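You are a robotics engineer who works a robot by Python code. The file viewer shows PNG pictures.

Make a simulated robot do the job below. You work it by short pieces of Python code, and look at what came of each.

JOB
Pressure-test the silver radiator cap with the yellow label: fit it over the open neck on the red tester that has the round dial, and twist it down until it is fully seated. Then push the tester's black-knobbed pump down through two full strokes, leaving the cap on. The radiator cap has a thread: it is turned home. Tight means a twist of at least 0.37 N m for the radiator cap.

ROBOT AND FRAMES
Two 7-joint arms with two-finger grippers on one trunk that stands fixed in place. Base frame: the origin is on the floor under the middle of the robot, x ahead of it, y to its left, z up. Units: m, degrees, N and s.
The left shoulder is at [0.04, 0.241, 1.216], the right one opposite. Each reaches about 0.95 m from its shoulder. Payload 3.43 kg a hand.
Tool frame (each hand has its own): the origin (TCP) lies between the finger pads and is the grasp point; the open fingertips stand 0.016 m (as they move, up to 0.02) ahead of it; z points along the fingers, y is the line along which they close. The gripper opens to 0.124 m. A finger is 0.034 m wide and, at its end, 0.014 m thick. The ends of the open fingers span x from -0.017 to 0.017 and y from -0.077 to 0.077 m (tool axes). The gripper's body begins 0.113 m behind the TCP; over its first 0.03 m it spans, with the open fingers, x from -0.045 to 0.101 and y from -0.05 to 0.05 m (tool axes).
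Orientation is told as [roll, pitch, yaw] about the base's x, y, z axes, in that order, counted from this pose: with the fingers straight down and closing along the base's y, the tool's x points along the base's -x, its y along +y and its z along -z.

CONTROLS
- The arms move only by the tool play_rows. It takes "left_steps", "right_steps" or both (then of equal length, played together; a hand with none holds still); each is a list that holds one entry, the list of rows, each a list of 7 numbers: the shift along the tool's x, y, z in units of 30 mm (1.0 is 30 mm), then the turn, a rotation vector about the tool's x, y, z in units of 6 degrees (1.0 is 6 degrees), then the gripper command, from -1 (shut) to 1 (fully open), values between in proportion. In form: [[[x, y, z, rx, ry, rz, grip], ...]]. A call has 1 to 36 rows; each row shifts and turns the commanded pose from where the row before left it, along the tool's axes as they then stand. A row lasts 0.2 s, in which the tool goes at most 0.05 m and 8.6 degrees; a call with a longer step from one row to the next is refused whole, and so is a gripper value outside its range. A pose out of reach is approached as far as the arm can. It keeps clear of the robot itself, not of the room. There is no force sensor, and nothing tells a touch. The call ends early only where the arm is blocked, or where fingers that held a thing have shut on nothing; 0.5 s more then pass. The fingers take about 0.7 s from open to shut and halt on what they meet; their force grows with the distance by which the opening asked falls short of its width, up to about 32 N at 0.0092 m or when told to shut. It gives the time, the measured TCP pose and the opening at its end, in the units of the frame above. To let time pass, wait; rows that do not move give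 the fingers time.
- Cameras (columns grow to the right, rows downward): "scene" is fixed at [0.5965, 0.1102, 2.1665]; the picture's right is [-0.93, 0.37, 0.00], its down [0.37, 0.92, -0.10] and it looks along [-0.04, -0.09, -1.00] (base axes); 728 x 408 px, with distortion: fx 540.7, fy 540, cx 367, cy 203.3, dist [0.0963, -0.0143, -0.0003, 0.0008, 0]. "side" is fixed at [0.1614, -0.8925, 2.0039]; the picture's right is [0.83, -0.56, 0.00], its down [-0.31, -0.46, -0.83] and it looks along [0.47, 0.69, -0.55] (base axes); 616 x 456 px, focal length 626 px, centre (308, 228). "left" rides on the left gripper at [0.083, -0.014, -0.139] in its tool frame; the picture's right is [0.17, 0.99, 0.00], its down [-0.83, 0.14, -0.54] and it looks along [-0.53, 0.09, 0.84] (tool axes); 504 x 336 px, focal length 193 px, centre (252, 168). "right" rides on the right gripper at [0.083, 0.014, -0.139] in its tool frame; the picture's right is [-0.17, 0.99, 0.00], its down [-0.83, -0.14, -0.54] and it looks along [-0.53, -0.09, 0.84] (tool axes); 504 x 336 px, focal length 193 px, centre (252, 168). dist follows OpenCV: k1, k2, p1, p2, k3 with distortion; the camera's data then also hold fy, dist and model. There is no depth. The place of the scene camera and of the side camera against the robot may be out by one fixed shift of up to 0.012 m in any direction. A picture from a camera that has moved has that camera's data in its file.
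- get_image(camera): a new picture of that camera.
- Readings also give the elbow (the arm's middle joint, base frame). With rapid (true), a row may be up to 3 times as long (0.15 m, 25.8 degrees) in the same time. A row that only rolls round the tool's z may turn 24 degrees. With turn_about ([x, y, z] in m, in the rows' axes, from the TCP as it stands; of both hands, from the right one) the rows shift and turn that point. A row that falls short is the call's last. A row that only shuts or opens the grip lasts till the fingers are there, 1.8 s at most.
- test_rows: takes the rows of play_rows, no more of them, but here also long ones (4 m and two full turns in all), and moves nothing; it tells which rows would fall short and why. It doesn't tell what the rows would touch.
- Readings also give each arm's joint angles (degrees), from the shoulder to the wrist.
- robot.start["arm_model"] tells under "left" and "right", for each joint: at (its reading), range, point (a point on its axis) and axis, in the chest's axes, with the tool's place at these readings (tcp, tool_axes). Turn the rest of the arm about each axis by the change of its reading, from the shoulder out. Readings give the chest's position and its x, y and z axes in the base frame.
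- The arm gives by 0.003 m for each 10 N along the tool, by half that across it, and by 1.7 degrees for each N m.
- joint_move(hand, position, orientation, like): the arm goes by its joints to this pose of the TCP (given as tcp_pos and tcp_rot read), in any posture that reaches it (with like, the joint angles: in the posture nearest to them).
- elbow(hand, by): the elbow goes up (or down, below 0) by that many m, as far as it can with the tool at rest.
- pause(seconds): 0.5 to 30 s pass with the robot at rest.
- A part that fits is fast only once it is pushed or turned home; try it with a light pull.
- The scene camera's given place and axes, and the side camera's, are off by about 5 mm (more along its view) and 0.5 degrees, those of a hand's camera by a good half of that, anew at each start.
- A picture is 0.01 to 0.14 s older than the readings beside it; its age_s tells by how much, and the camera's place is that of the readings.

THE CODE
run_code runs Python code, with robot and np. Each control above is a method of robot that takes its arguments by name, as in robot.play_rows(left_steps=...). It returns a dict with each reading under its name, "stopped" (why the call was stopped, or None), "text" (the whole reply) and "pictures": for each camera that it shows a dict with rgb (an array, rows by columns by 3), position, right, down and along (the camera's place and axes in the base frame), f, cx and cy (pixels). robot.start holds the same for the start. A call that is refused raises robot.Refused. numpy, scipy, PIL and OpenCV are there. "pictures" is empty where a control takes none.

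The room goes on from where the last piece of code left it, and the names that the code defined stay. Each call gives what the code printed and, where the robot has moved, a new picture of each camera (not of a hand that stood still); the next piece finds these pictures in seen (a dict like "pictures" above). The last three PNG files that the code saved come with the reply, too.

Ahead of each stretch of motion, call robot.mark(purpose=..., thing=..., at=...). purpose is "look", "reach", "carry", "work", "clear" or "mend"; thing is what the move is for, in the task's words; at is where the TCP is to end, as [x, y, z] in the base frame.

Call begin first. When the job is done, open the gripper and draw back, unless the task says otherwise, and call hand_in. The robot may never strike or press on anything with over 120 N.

Request:
begin()

```text
The code runs in /workdir/runs/start0.
time_s: 0.0
left_tcp_pos: [0.4277, 0.2432, 1.438]
left_tcp_rot: [0.0, 0.0, 1.8]
left_width: 0.124
left_joint angles: [154.3, 30.7, -116.1, 70.4, -116.2, 163.9, 146.7]
left_elbow: [0.1959, 0.4034, 1.5067]
right_tcp_pos: [0.3275, -0.0938, 1.3985]
right_tcp_rot: [0.2, -0.1, 1.6]
right_width: 0.1238
right_joint angles: [147.7, 27.0, -92.3, 90.9, -91.9, 142.9, -164.4]
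right_elbow: [0.2246, -0.3785, 1.5012]
chest position: [-0.0005, -0.0005, 1.2154]
chest axes: [[1.0, 0.0, 0.0], [0.0, 1.0, 0.0], [0.0, 0.0, 1.0]]
at 0 s; pictures: scene, right, left, side
```

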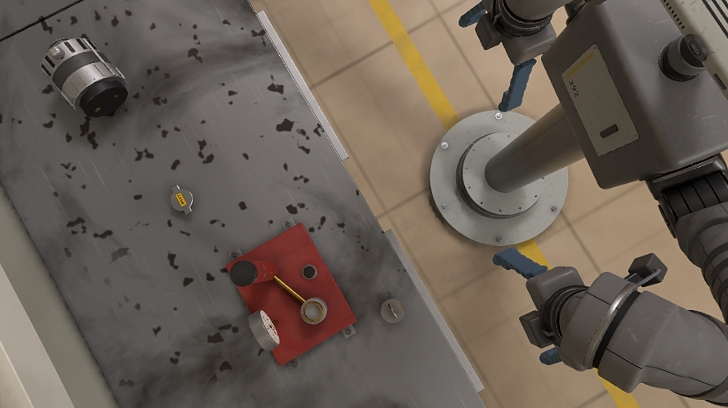

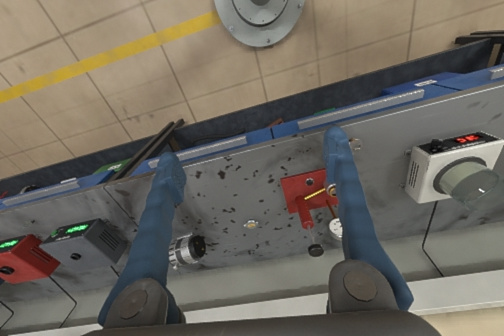

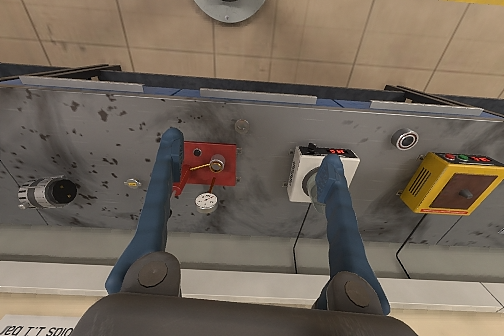

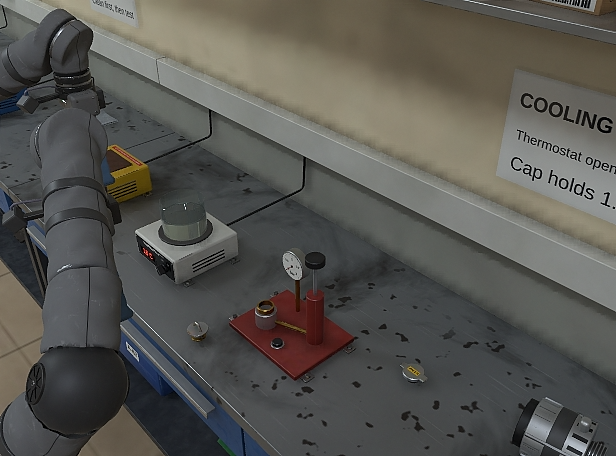

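```python
import cv2, json
from PIL import Image
S=robot.start
print(S.keys())
for k,p in S['pictures'].items():
    print(k,{a:(b if a!='rgb' else b.shape) for a,b in p.items()})
print(S['arm_model'])
def crop(p,box,s,name):
    im=Image.fromarray(p['rgb']).crop(box)
    im=im.resize((im.width*s,im.height*s),Image.BICUBIC); im.save(name)
P0=S['pictures']
crop(P0['scene'],(150,170,420,380),4,'a.png')
crop(P0['side'],(170,230,450,400),4,'b.png')
crop(P0['left'],(110,100,270,230),6,'c.png')
```

```text
dict_keys(['stopped', 'text', 'time_s', 'left_tcp_pos', 'left_tcp_rot', 'left_width', 'left_joint angles', 'left_elbow', 'right_tcp_pos', 'right_tcp_rot', 'right_width', 'right_joint angles', 'right_elbow', 'chest position', 'chest axes', 'pictures', 'arm_model'])
scene {'position': array([0.5965, 0.1102, 2.1665]), 'right': array([-0.9277,  0.3732,  0.    ]), 'down': array([ 0.3714,  0.9232, -0.0984]), 'along': array([-0.0367, -0.0913, -0.9951]), 'f': 540.7, 'cx': 367.0, 'cy': 203.3, 'fy': 540.0, 'dist': array([ 0.0963, -0.0143, -0.0003,  0.0008,  0.    ]), 'model': 'radial', 'age_s': 0.028, 'rgb': (408, 728, 3)}
right {'position': array([ 0.2433, -0.0819,  1.5374]), 'right': array([0.1363, 0.9907, 0.0025]), 'down': array([ 0.8348, -0.1163,  0.5381]), 'along': array([ 0.5334, -0.0713, -0.8429]), 'f': 193.0, 'cx': 252.0, 'cy': 168.0, 'age_s': 0.049, 'rgb': (336, 504, 3)}
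left {'position': array([0.3445, 0.2257, 1.5768]), 'right': array([-0.1964,  0.9805, -0.0013]), 'down': array([0.8257, 0.1662, 0.5391]), 'along': array([ 0.5288,  0.1048, -0.8422]), 'f': 193.0, 'cx': 252.0, 'cy': 168.0, 'age_s': 0.044, 'rgb': (336, 504, 3)}
side {'position': array([ 0.1614, -0.8925,  2.0039]), 'right': array([ 0.8281, -0.5607,  0.    ]), 'down': array([-0.3095, -0.4571, -0.8339]), 'along': array([ 0.4675,  0.6905, -0.552 ]), 'f': 626.4, 'cx': 308.0, 'cy': 228.0, 'age_s': 0.035, 'rgb': (456, 616, 3)}
{'left': {'at': [154.33, 30.74, -116.06, 70.42, -116.22, 163.86, 146.68], 'range': [[-66.0, 170.0], [-23.0, 147.0], [-147.0, 147.0], [2.0, 144.0], [-164.0, 164.0], [-164.0, 164.0], [-172.0, 172.0]], 'point': [[0.04, 0.1684, 0.0], [0.04, 0.2413, 0.0], [0.0809, 0.2974, 0.0851], [0.1949, 0.4043, 0.2907], [0.2726, 0.3682, 0.3613], [0.4276, 0.2424, 0.4677], [0.4276, 0.2423, 0.4127]], 'axis': [[0.0, -1.0, 0.0], [-0.9013, 0.0, 0.4331], [-0.3723, -0.5111, -0.7747], [0.7125, 0.3775, -0.5915], [-0.6851, 0.5562, -0.4703], [-0.4977, 0.7088, 0.4999], [0.0002, 0.0006, 1.0]], 'slides': [False, False, False, False, False, False, False], 'tcp': [0.4276, 0.2422, 0.2227], 'tool_axes': [[-0.9995, -0.0308, 0.0002], [-0.0308, 0.9995, -0.0005], [-0.0002, -0.0006, -1.0]]}, 'right': {'at': [147.74, 27.01, -92.29, 90.91, -91.95, 142.9, -164.39], 'range': [[-66.0, 170.0], [-23.0, 147.0], [-147.0, 147.0], [2.0, 144.0], [-164.0, 164.0], [-164.0, 164.0], [-172.0, 172.0]], 'point': [[0.04, -0.1683, 0.0], [0.04, -0.2412, 0.0], [0.0922, -0.2911, 0.0828], [0.2228, -0.3798, 0.2873], [0.2663, -0.298, 0.3483], [0.327, -0.0949, 0.4276], [0.327, -0.0948, 0.3726]], 'axis': [[0.0, -1.0, 0.0], [0.8457, 0.0, -0.5337], [0.4755, -0.4541, 0.7535], [-0.8353, 0.0355, 0.5486], [0.2683, 0.8974, 0.3504], [-0.2565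, 0.8285, -0.4979], [0.0, 0.0028, -1.0]], 'slides': [False, False, False, False, False, False, False], 'tcp': [0.327, -0.0942, 0.1826], 'tool_axes': [[-0.9996, -0.0283, -0.0001], [-0.0283, 0.9996, 0.0028], [0.0, 0.0028, -1.0]]}}
at 0 s; pictures: a.png, b.png, c.png
```

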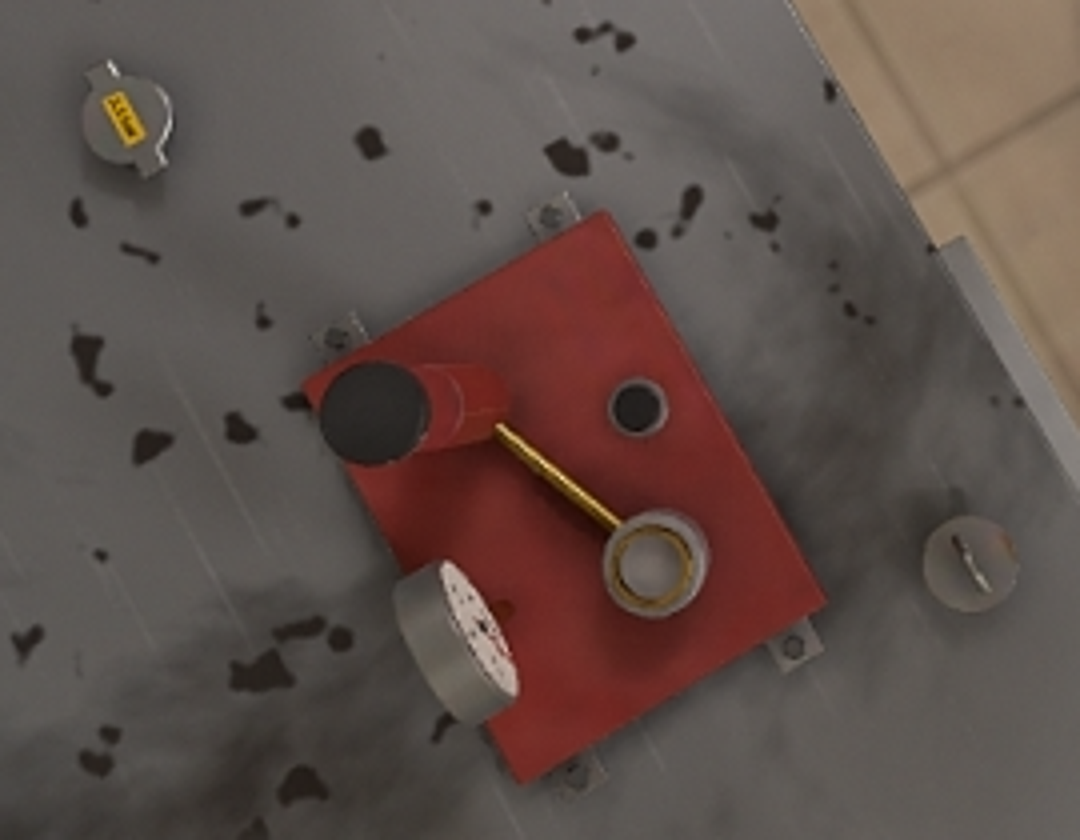

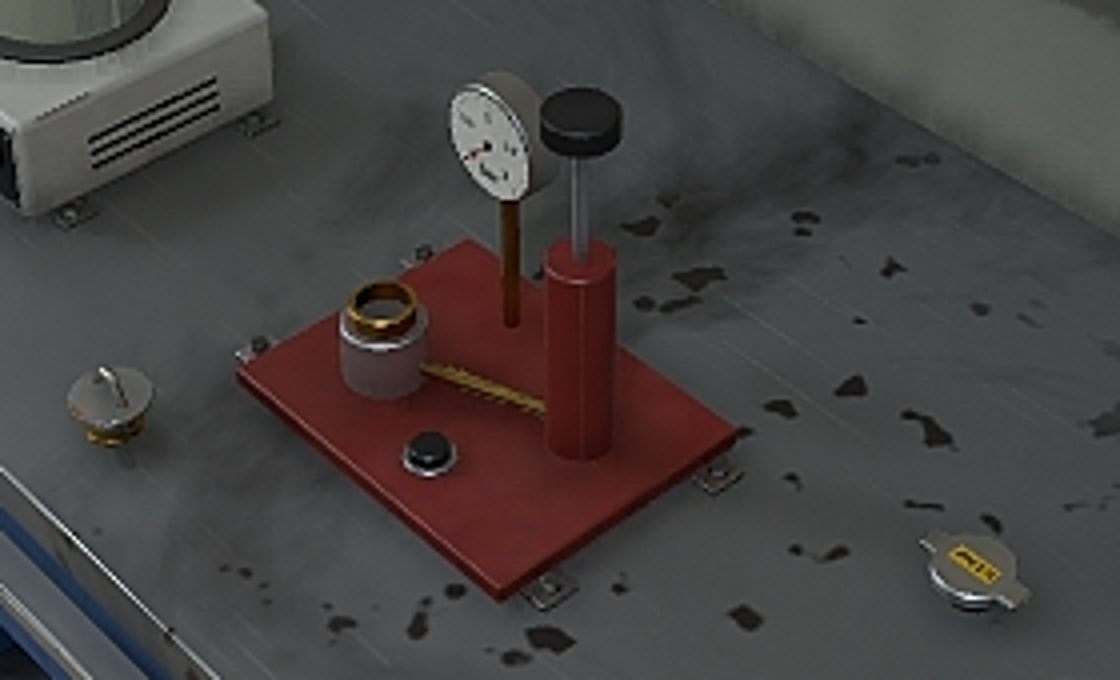

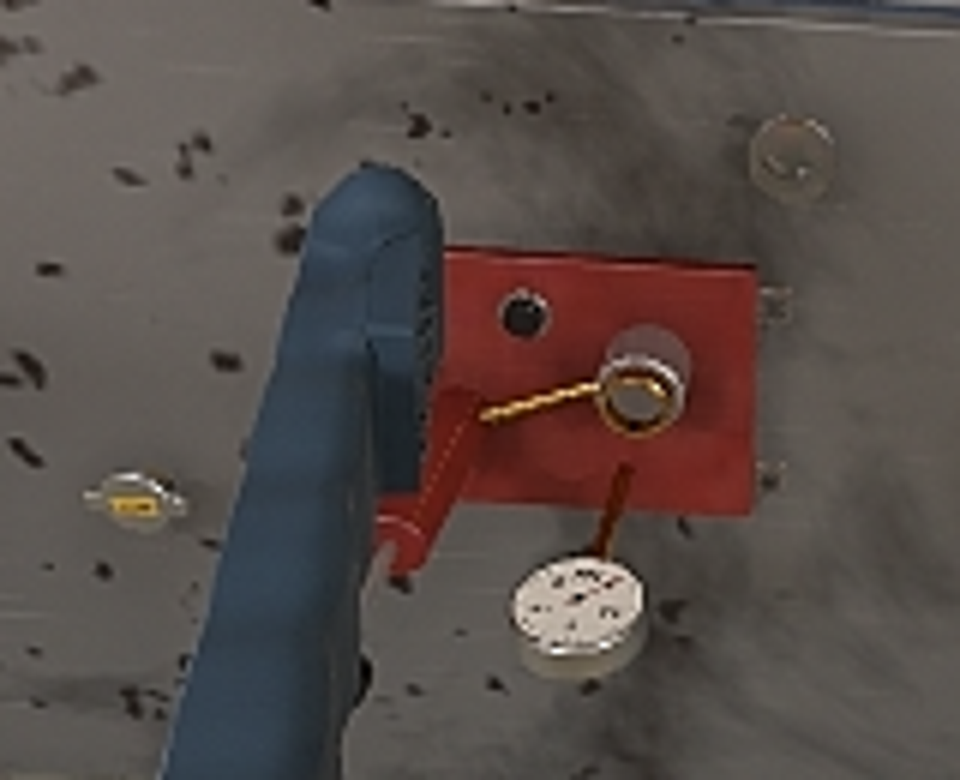

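```python
from scipy.spatial.transform import Rotation as Rot
np.set_printoptions(precision=4,suppress=True)
def ray(p,uv):
    u,v=uv
    if 'dist' in p:
        K=np.array([[p['f'],0,p['cx']],[0,p['fy'],p['cy']],[0,0,1]])
        x,y=cv2.undistortPoints(np.array([[[u,v]]],float),K,np.array(p['dist'])).ravel()
    else:
        x,y=(u-p['cx'])/p['f'],(v-p['cy'])/p['f']
    d=x*np.array(p['right'])+y*np.array(p['down'])+np.array(p['along'])
    return np.array(p['position']),d/np.linalg.norm(d)
def proj(p,X):
    X=np.atleast_2d(X)-p['position']
    c=np.stack([X@p['right'],X@p['down'],X@p['along']],1)
    if 'dist' in p:
        K=np.array([[p['f'],0,p['cx']],[0,p['fy'],p['cy']],[0,0,1]])
        return cv2.projectPoints(c,np.zeros(3),np.zeros(3),K,np.array(p['dist']))[0].reshape(-1,2)
    return c[:,:2]/c[:,2:]*p['f']+[p['cx'],p['cy']]
def tri(obs):
    A=np.zeros((3,3));b=np.zeros(3)
    for p,uv in obs:
        o,d=ray(p,uv);M=np.eye(3)-np.outer(d,d);A+=M;b+=M@o
    X=np.linalg.solve(A,b)
    return X,[ (proj(p,X)[0]-uv).round(1) for p,uv in obs]
def onz(p,uv,z):
    o,d=ray(p,uv);return o+d*(z-o[2])/d[2]
def sc(x,y):return (P0['scene'],np.array([150+x/4,170+y/4]))
def sd(x,y):return (P0['side'],np.array([170+x/4,230+y/4]))
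def lf(x,y):return (P0['left'],np.array([110+x/6,100+y/6]))
pts={'cap':[sc(124,119),sd(974,563),lf(132,505)],
'neck':[sc(650,568),sd(383,301),lf(636,402)],
'knob':[sc(372,413),sd(581,110)],
'button':[sc(636,408),sd(429,444),lf(523,316)],
'c1':[sc(605,210),sd(500,591)],
'c2':[sc(826,603),sd(237,368),lf(757,268)],
'c3':[sc(522,785),sd(468,239),lf(752,516)],
'c4':[sc(301,386),sd(738,429)],
'dial':[sc(483,627),sd(487,147),lf(578,598)],
'spot':[sc(567,157),sd(549,639)],
'spot2':[sc(370,143),sd(744,617)],
'barreltop':[sd(580,260),sc(420,410)],
'thermo':[sc(971,563),sd(111,385),lf(791,160)]}
for k,o in pts.items():
    print(k,*tri(o[:2]), tri(o) if len(o)>2 else '')
crop(P0['scene'],(160,180,204,220),20,'a.png')
crop(P0['side'],(390,350,440,395),20,'b.png')
crop(P0['right'],(230,150,370,270),7,'c.png')
```

```text
cap [ 0.9453 -0.1722  0.9177] [array([-0.6, -0.1]), array([-0.5,  0.2])] (array([ 0.9417, -0.1751,  0.9209]), [array([-0., -2.]), array([-0.7,  0.6]), array([1. , 0.9])])
neck [0.7533 0.1762 0.963 ] [array([-0.8, -0. ]), array([-0.7,  0.1])] (array([0.7515, 0.1724, 0.9664]), [array([-0.8, -1.8]), array([-0.6,  0.2]), array([0.9, 0.5])])
knob [0.8197 0.0523 1.1608] [array([-0.6, -0. ]), array([-0.5,  0.1])] 
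button [0.7342 0.092  0.9164] [array([-0.8, -0. ]), array([-0.7,  0.1])] (array([0.7325, 0.0894, 0.9188]), [array([-0.6, -1.4]), array([-0.8,  0.3]), array([0.7, 0.6])])
c1 [ 0.7114 -0.0222  0.9018] [array([-0.9, -0.1]), array([-0.9,  0.2])] 
c2 [0.6753 0.2355 0.9016] [array([-1., -0.]), array([-0.9,  0.1])] (array([0.6743, 0.232 , 0.9052]), [array([-1.2, -1.5]), array([-0.7, -0. ]), array([0.8, 0.2])])
c3 [0.8718 0.2644 0.8999] [array([-0.9, -0. ]), array([-0.7,  0.2])] (array([0.8701, 0.2595, 0.9062]), [array([-1.4, -1.8]), array([-0.4, -0.5]), array([ 0.9, -0.2])])
c4 [0.9099 0.0073 0.9018] [array([-0.9, -0. ]), array([-0.8,  0.2])] 
dial [0.8279 0.1665 1.0597] [array([-0.7, -0. ]), array([-0.5,  0.1])] (array([0.8258, 0.1619, 1.0654]), [array([-1. , -2.2]), array([-0.2, -0.5]), array([ 1.2, -0.1])])
spot [ 0.721  -0.0607  0.8908] [array([-0.6, -0. ]), array([-0.6,  0.1])] 
spot2 [ 0.8248 -0.1113  0.8914] [array([-0.4, -0. ]), array([-0.3,  0.1])] 
barreltop [0.8212 0.0538 1.0491] [array([-0.4,  0.1]), array([-0.5, -0. ])] 
thermo [0.5906 0.2429 0.9247] [array([-1.3, -0. ]), array([-1.2,  0.1])] (array([0.5901, 0.2401, 0.9276]), [array([-1.5, -1.2]), array([-1. , -0.1]), array([0.7, 0.1])])
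at 0 s; pictures: a.png, b.png, c.png
```

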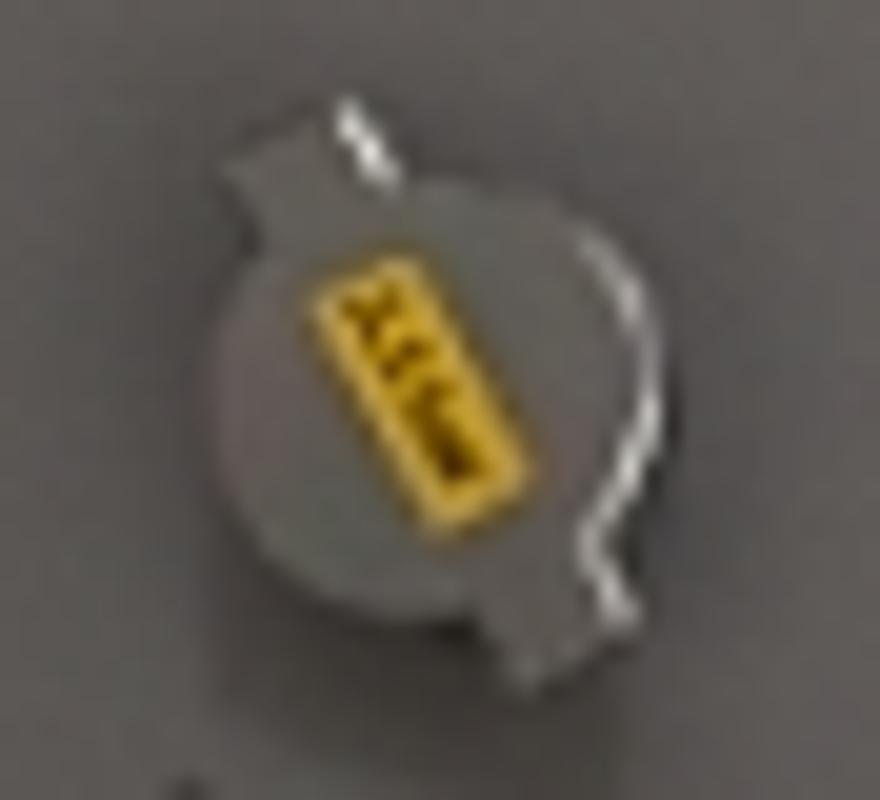

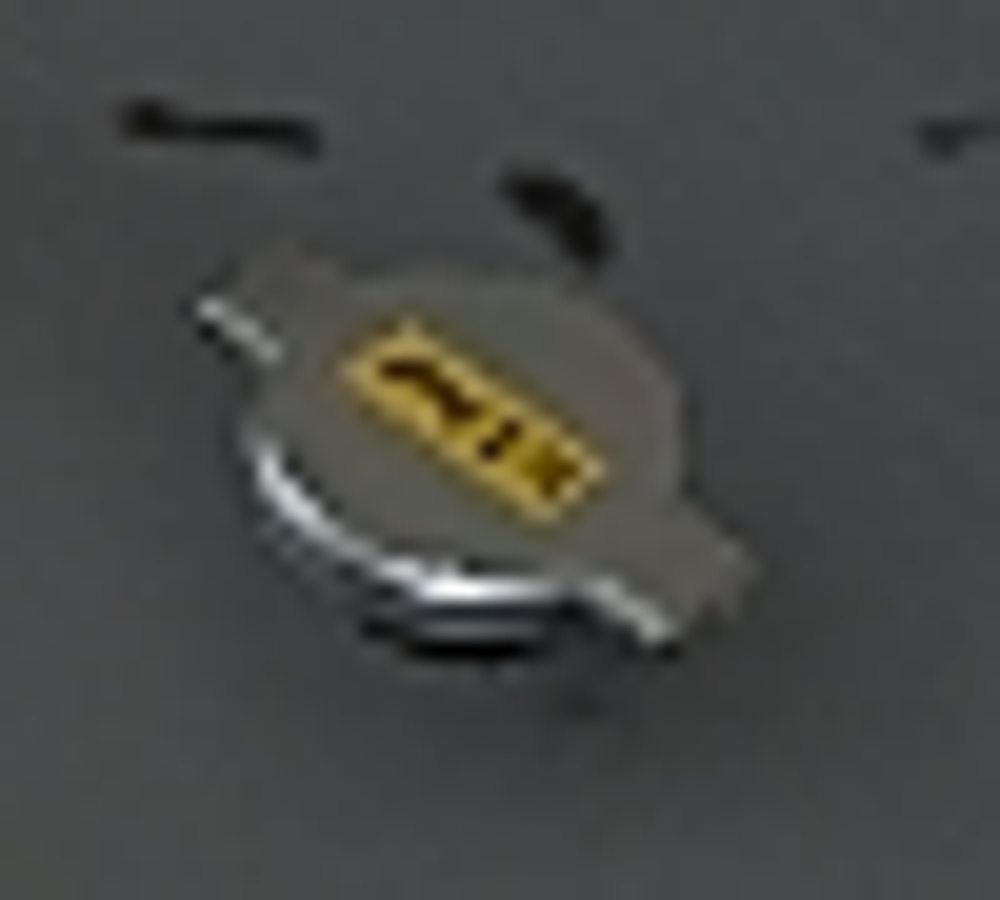

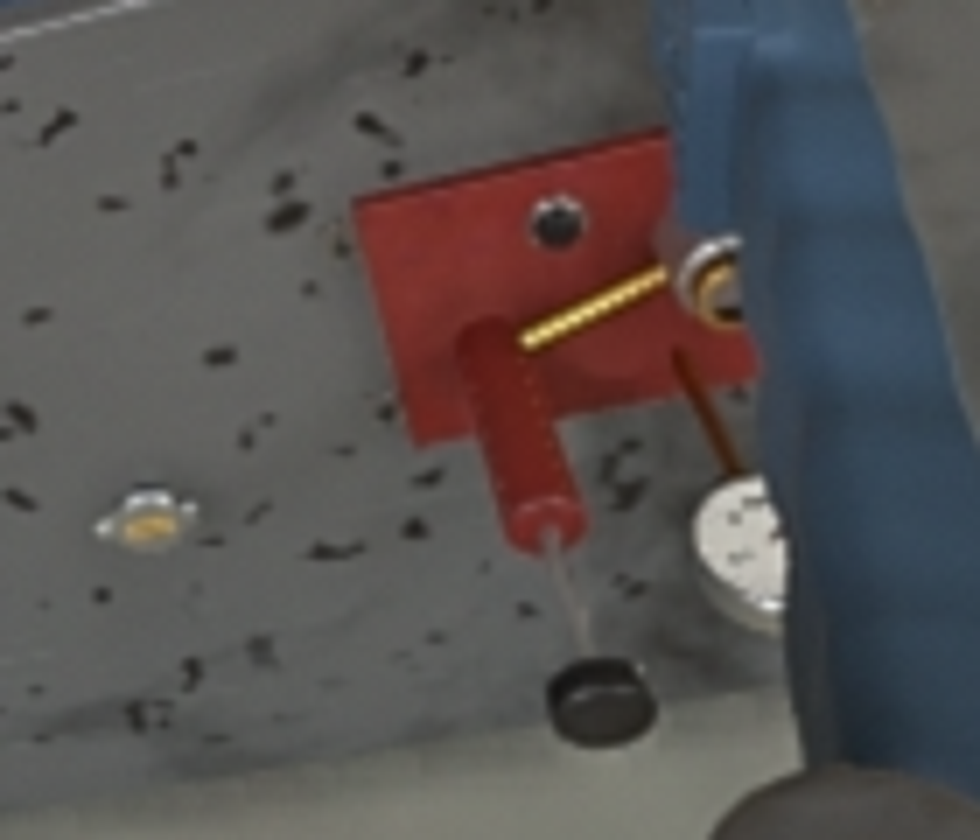

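```python
R0=np.diag([-1.,1,-1])
def Rof(rpy): return Rot.from_euler('xyz',rpy,degrees=True).as_matrix()@R0
def rpyof(R): return Rot.from_matrix(R@R0.T).as_euler('xyz',degrees=True)
AM=S['arm_model']; CH=np.array(S['chest position'])
def fk(h,q,full=False):
    m=AM[h];R=np.eye(3);t=np.zeros(3);ps=[]
    for i in range(7):
        a=np.array(m['axis'][i]);a/=np.linalg.norm(a);p=np.array(m['point'][i])
        ps.append(R@p+t+CH)
        Ri=Rot.from_rotvec(a*np.radians(q[i]-m['at'][i])).as_matrix()
        t=t+R@(p-Ri@p);R=R@Ri
    pos=R@np.array(m['tcp'])+t+CH;Rt=R@np.array(m['tool_axes']).T
    return (pos,Rt,ps) if full else (pos,Rt)
for h in ['left','right']:
    q=list(AM[h]['at'])
    for e in [2,5,10,15,20,30]:
        q[3]=e;_,_,ps=fk(h,q,True);print(h,e,np.linalg.norm(ps[5]-ps[1]))
def onerow(p0,Ra,p1,Rb,g):
    return list(Ra.T@(np.array(p1)-p0)/0.03)+list(Rot.from_matrix(Ra.T@Rb).as_rotvec(degrees=True)/6)+[g]
pr=np.array(S['right_tcp_pos']);Rr=Rof(S['right_tcp_rot'])
pl=np.array(S['left_tcp_pos']);Rl=Rof(S['left_tcp_rot'])
for pitch in [0,-30,-50,-70]:
    r=robot.test_rows(right_steps=[[onerow(pr,Rr,[0.942,-0.175,0.915],Rof([0,pitch,4]),1)]])
    print(pitch,r['text'])
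for pitch in [0,-15,-30]:
    r=robot.test_rows(left_steps=[[onerow(pl,Rl,[0.752,0.173,0.975],Rof([0,pitch,0]),1)]])
    print(pitch,r['text'])
```

```text
left 2 0.6999016440382927
left 5 0.7009817966116473
left 10 0.7017166545012014
left 15 0.7011187676021272
left 20 0.6991892817499439
left 30 0.691352850807591
right 2 0.7000820188050949
right 5 0.7011557308574222
right 10 0.70187960615487
right 15 0.701270444430509
right 20 0.6993294131730949
right 30 0.6914691693642152
0 right hand would fall short: row 1 (row 1: joint 7 at its end (1 is at the shoulder); short by 0.471 m and 2.0 degrees; no clear posture reaches the last pose from here)
-30 right hand would fall short: row 1 (row 1: joint 7 at its end (1 is at the shoulder); short by 0.177 m and 7.0 degrees; no clear posture reaches the last pose from here)
-50 right hand would fall short: row 1 (row 1: joint 7 at its end (1 is at the shoulder); short by 0.038 m and 2.0 degrees; no clear posture reaches the last pose from here)
-70 right hand would fall short: row 1 (row 1: the arm is stretched; short by 0.005 m and 0.0 degrees; no clear posture reaches the last pose from here)
0 left hand would fall short: row 1 (row 1: the arm is stretched; short by 0.024 m and 0.0 degrees; no clear posture reaches the last pose from here; it does with the tool turned by [0.0, -15.0, 0.0] degrees about the base axes)
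-15 every row is in reach
-30 left hand would fall short: row 1 (row 1: joint 5, 7 at its end (1 is at the shoulder); short by 0.226 m and 12.0 degrees; another posture of the arm reaches the last pose)
at 0 s; pictures: scene, side
```

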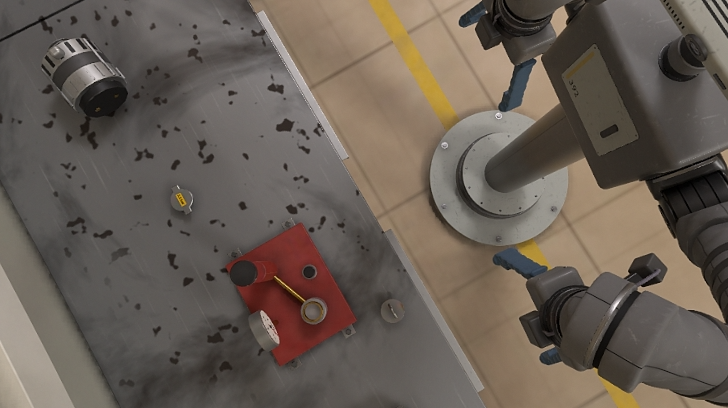

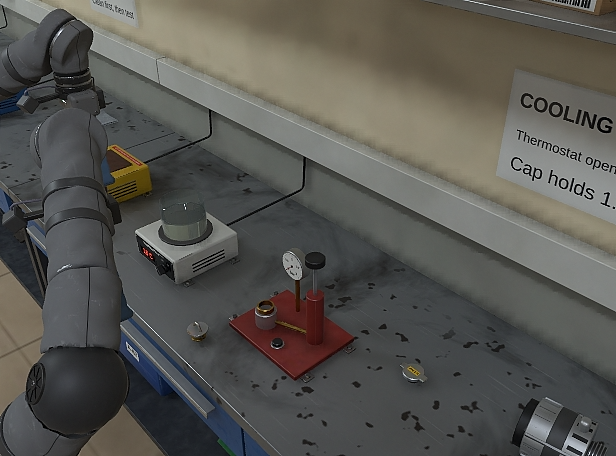

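```python
crop(P0['scene'],(480,230,690,400),5,'a.png')
crop(P0['left'],(90,110,410,336),3,'b.png')
crop(P0['scene'],(440,0,600,130),6,'c.png')
from scipy.optimize import least_squares
def Rtool(yaw,slope,up=True):
    y,s=np.radians([yaw,slope])
    z=np.array([np.cos(y)*np.cos(s),np.sin(y)*np.cos(s),-np.sin(s)])
    x=np.array([np.cos(y)*np.sin(s),np.sin(y)*np.sin(s),np.cos(s)])*(1 if up else -1)
    return np.stack([x,np.cross(z,x),z],1)
def ik(h,p,R,q0,w=1e-5,fix=None):
    rg=np.array(AM[h]['range'],float);q0=np.clip(np.array(q0,float),rg[:,0]+.1,rg[:,1]-.1)
    def f(q):
        pp,RR=fk(h,q)
        e=[pp-p,0.3*Rot.from_matrix(RR@R.T).as_rotvec(),w*(q-q0)]
        if fix: e.append([1e-3*(q[i]-v) for i,v in fix.items()])
        return np.concatenate(e)
    r=least_squares(f,q0,bounds=(rg[:,0],rg[:,1]),xtol=1e-10,ftol=1e-10,gtol=1e-12)
    return r.x,np.linalg.norm(r.fun[:6])
rng=np.random.default_rng(0)
for nm,p,R in [('pre',[0.85,-0.19,0.97],Rtool(8.8,25)),('grasp',[0.933,-0.177,0.918],Rtool(8.8,25)),('neck0',[0.748,0.167,0.98],Rtool(60,25)),('neck1',[0.745,0.174,0.98],Rtool(-8,25))]:
    for j3 in [-90,-60,-30]:
        sols=[]
        for k in range(6):
            q,e=ik('right',np.array(p),R,[70,10,j3,40,rng.uniform(-150,150),rng.choice([-30,30]),rng.uniform(-150,150)],fix={2:j3})
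            if e<2e-3 and not any(np.abs(q-s).max()<15 for s in sols): sols.append(q)
        for s in sols: print(nm,j3,s.round(0),fk('right',s,True)[2][3].round(2))
```

```text
pre -90 [  76.   32.  -90.   70.   32.  -38. -101.] [ 0.36 -0.41  1.14]
pre -30 [  48.   16.  -30.   70.   31.  -52. -148.] [ 0.32 -0.33  1.  ]
grasp -90 [ 74.   1. -90.   8. 102. -11. 171.] [ 0.39 -0.22  1.11]
grasp -90 [  74.    4.  -90.   13. -100.   11.    2.] [ 0.39 -0.23  1.11]
grasp -90 [  74.    4.  -90.   13.   84.  -11. -171.] [ 0.39 -0.23  1.11]
grasp -60 [  70.    4.  -60.   15.   58.  -15. -172.] [ 0.39 -0.24  1.11]
grasp -60 [ 72.   1. -60.   8.  72. -13. 172.] [ 0.39 -0.22  1.12]
grasp -30 [ 69.   0. -30.  11.  45. -17. 171.] [ 0.39 -0.23  1.11]
grasp -30 [  69.    0.  -30.   11. -144.   17.  -17.] [ 0.39 -0.23  1.11]
neck0 -90 [ 78.   7. -90.  55. 117. -23. 152.] [ 0.4  -0.25  1.14]
neck0 -90 [ 78.   7. -90.  55. -74.  23. -40.] [ 0.4  -0.25  1.14]
neck0 -60 [ 64.   3. -60.  55.  91. -41. 160.] [ 0.38 -0.23  1.07]
neck0 -60 [  64.    3.  -60.   55. -110.   41.  -41.] [ 0.38 -0.23  1.07]
neck0 -30 [ 54.  -7. -30.  55.  73. -58. 156.] [ 0.35 -0.18  1.02]
neck0 -30 [  54.   -7.  -30.   55. -139.   58.  -55.] [ 0.35 -0.18  1.02]
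neck1 -90 [ 75. -21. -90.  43.  35. -85. -66.] [ 0.36 -0.08  1.13]
neck1 -90 [ 74. -21. -89.  43. 164.  86.  63.] [ 0.36 -0.08  1.13]
at 0 s; pictures: a.png, b.png, c.png
```

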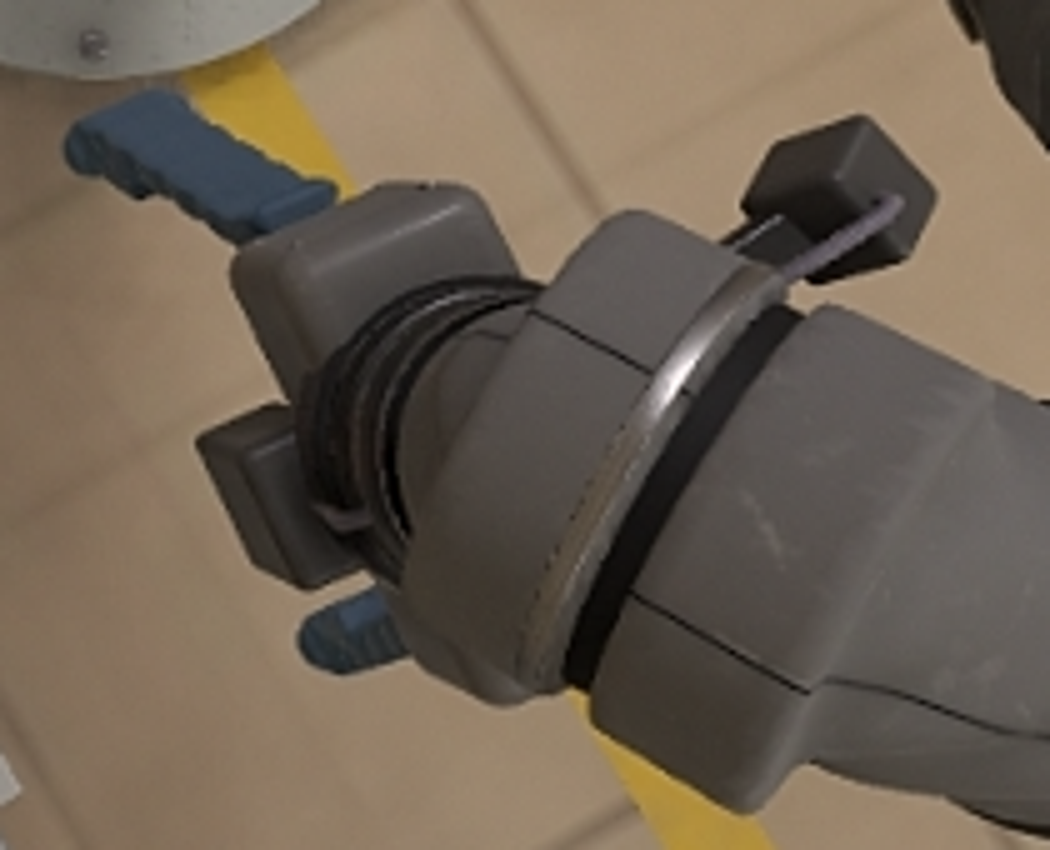

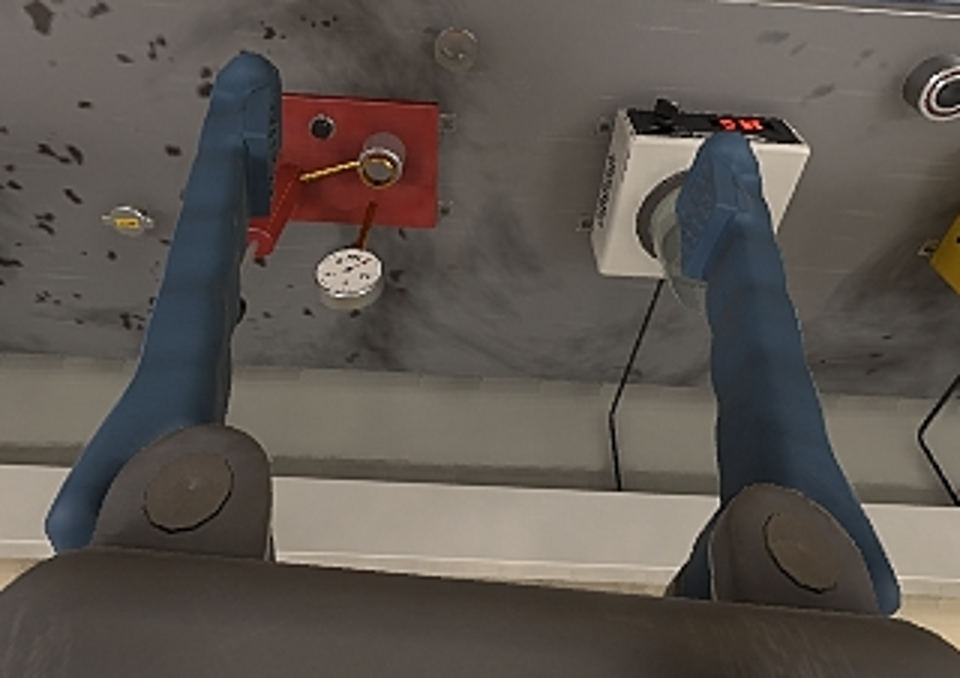

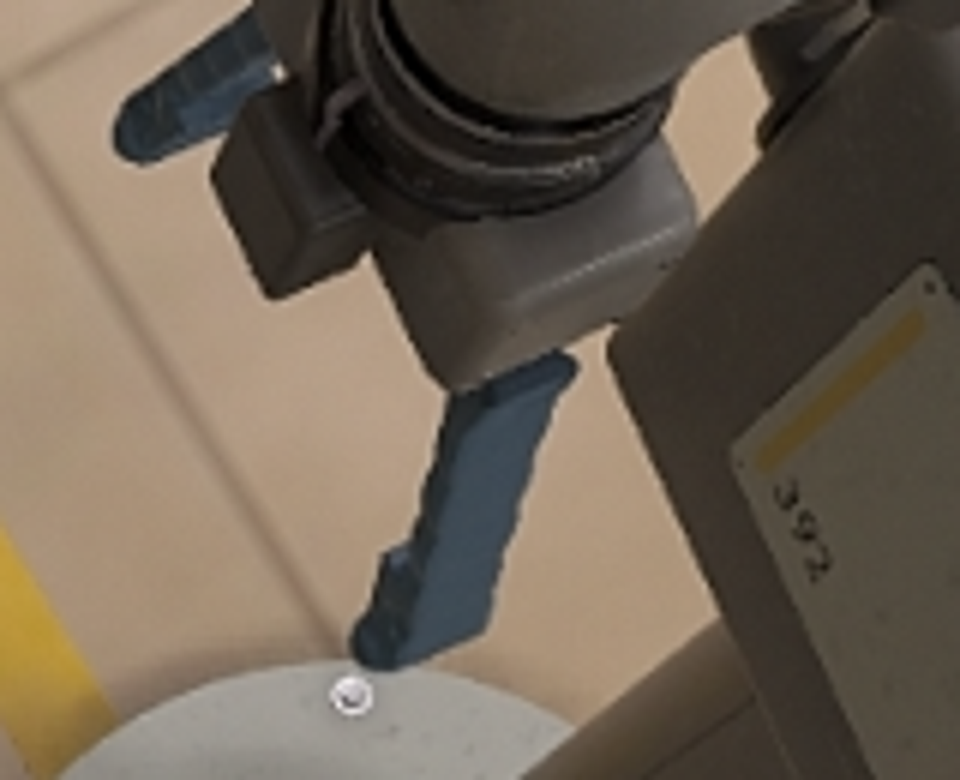

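```python
e1=onz(P0['scene'],(160+272/20,180+135/20),0.918);e2=onz(P0['scene'],(160+580/20,180+655/20),0.918)
print(e1,e2,np.linalg.norm(e2-e1),np.degrees(np.arctan2(*(e2-e1)[[1,0]])))
ppre=np.array([0.933,-0.178,1.0]);Rpre=Rtool(8.8,24)
for j3 in [-80,-95,-110]:
    q,e=ik('right',ppre,Rpre,[80,10,j3,35,-110,15,10],fix={2:j3});print(q.round(0),e)
qpre,e=ik('right',ppre,Rpre,[80,10,-95,35,-110,15,10],fix={2:-95})
qa=np.array(S['right_joint angles'])
for t in np.linspace(0,1,9):
    p,R,ps=fk('right',qa+(qpre-qa)*t,True);print(p.round(3),R[:,2].round(2),ps[5].round(2))
# wall / shelf
for uv in [(500,300),(400,245),(600,375)]: print('back of bench',onz(P0['side'],uv,0.891))
for uv in [(400,3),(600,47)]:
    o,d=ray(P0['side'],uv)
    print([ (o+d*(x-o[0])/d[0]).round(2) for x in (0.9,1.0,1.1)])
```

```text
[ 0.9492 -0.206   0.918 ] [ 0.9376 -0.1365  0.918 ] 0.07042257566225855 99.45737483117526
[  77.   15.  -80.   37. -142.   25.   30.] 6.117424881071547e-06
[  82.   15.  -95.   37. -137.   21.   41.] 7.92785316365917e-06
[  86.   14. -110.   37. -132.   17.   53.] 1.1190731074819893e-05
[ 0.326 -0.095  1.398] [-0.  0. -1.] [ 0.33 -0.1   1.64]
[ 0.446 -0.078  1.377] [ 0.16  0.1  -0.98] [ 0.41 -0.1   1.62]
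[ 0.561 -0.073  1.35 ] [ 0.33  0.17 -0.93] [ 0.48 -0.11  1.58]
[ 0.668 -0.08   1.314] [ 0.48  0.19 -0.85] [ 0.55 -0.13  1.52]
[ 0.761 -0.098  1.268] [ 0.62  0.18 -0.76] [ 0.61 -0.14  1.46]
[ 0.836 -0.121  1.214] [ 0.73  0.15 -0.67] [ 0.66 -0.16  1.38]
[ 0.891 -0.146  1.151] [ 0.82  0.12 -0.57] [ 0.69 -0.17  1.29]
[ 0.923 -0.166  1.079] [ 0.87  0.11 -0.48] [ 0.71 -0.19  1.2 ]
[ 0.933 -0.178  1.   ] [ 0.9   0.14 -0.41] [ 0.71 -0.21  1.1 ]
back of bench [ 1.3394 -0.0918  0.891 ]
back of bench [1.2861 0.2613 0.891 ]
back of bench [ 1.3237 -0.4134  0.891 ]
[array([ 0.9 , -0.08,  1.74]), array([1.  , 0.03, 1.7 ]), array([1.1 , 0.14, 1.67])]
[array([ 0.9 , -0.45,  1.76]), array([ 1.  , -0.39,  1.73]), array([ 1.1 , -0.33,  1.69])]
at 0 s; pictures: none, as the robot has not moved
```

```python
robot.mark(purpose="reach",thing="silver radiator cap with the yellow label",at=[0.937,-0.176,0.917])
r=robot.joint_move(hand='right',position=list(ppre),orientation=list(rpyof(Rpre)),like=list(qpre))
print(r['text'])
LOG=[r]
```

```text
time_s: 4.5
left_tcp_pos: [0.4277, 0.2433, 1.4379]
left_tcp_rot: [0.0, 0.0, 1.8]
left_width: 0.124
left_joint angles: [154.3, 30.7, -116.1, 70.4, -116.2, 163.9, 146.7]
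left_elbow: [0.1959, 0.4034, 1.5067]
right_tcp_pos: [0.9329, -0.1782, 0.9997]
right_tcp_rot: [0.3, 66.0, -170.8]
right_width: 0.1238
right_joint angles: [80.7, 15.2, -91.6, 36.9, -137.1, 22.0, 37.5]
right_elbow: [0.3978, -0.3074, 1.1563]
chest position: [-0.0005, -0.0005, 1.2154]
chest axes: [[1.0, 0.0, 0.0], [0.0, 1.0, 0.0], [0.0, 0.0, 1.0]]
at 4 s; pictures: scene, right, side
```

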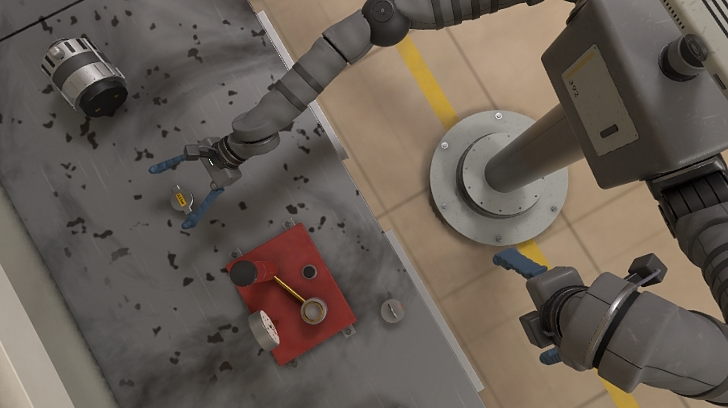

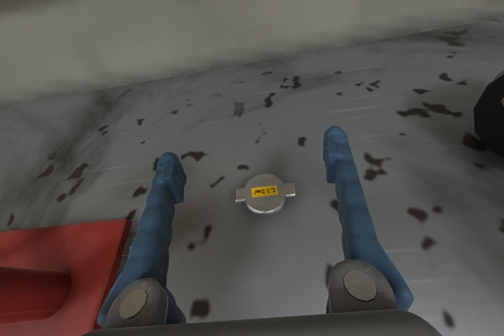

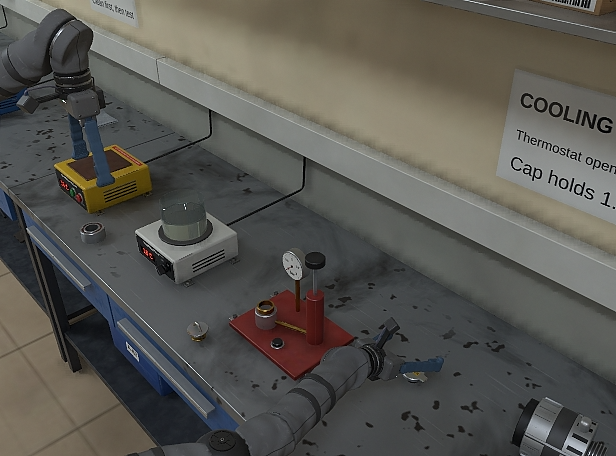

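```python
P1=dict(seen)
print({a:b for a,b in P1['right'].items() if a!='rgb'})
crop(P1['right'],(225,160,305,225),12,'a.png')
# orthophotos on the bench plane
def ortho(p,z,x0,x1,y0,y1,res):
    xs=np.arange(x1,x0,-res);ys=np.arange(y1,y0,-res)
    X,Y=np.meshgrid(xs,ys,indexing='ij')
    uv=proj(p,np.stack([X.ravel(),Y.ravel(),np.full(X.size,z)],1)).reshape(X.shape+(2,)).astype(np.float32)-0.5
    return cv2.remap(p['rgb'],uv[...,0],uv[...,1],cv2.INTER_CUBIC)
ims=[ortho(p,0.891,0.6,1.2,-0.45,0.1,0.0012) for p in (P0['scene'],P0['side'],P1['right'],P0['right'])]
Image.fromarray(np.vstack([np.hstack(ims[:2]),np.hstack(ims[2:])])).save('b.png')
a=Image.fromarray(P1['scene']['rgb']).crop((140,130,260,240)).resize((720,660),Image.BICUBIC)
b=Image.fromarray(P1['side']['rgb']).crop((350,300,470,410)).resize((720,660),Image.BICUBIC)
Image.fromarray(np.hstack([a,b])).save('c.png')
```

```text
{'position': array([ 0.844 , -0.207 ,  1.1329]), 'right': array([ 0.0876, -0.9848, -0.1505]), 'down': array([-0.8412,  0.0077, -0.5407]), 'along': array([ 0.5336,  0.174 , -0.8277]), 'f': 193.0, 'cx': 252.0, 'cy': 168.0, 'age_s': 0.035}
at 4 s; pictures: a.png, b.png, c.png
```

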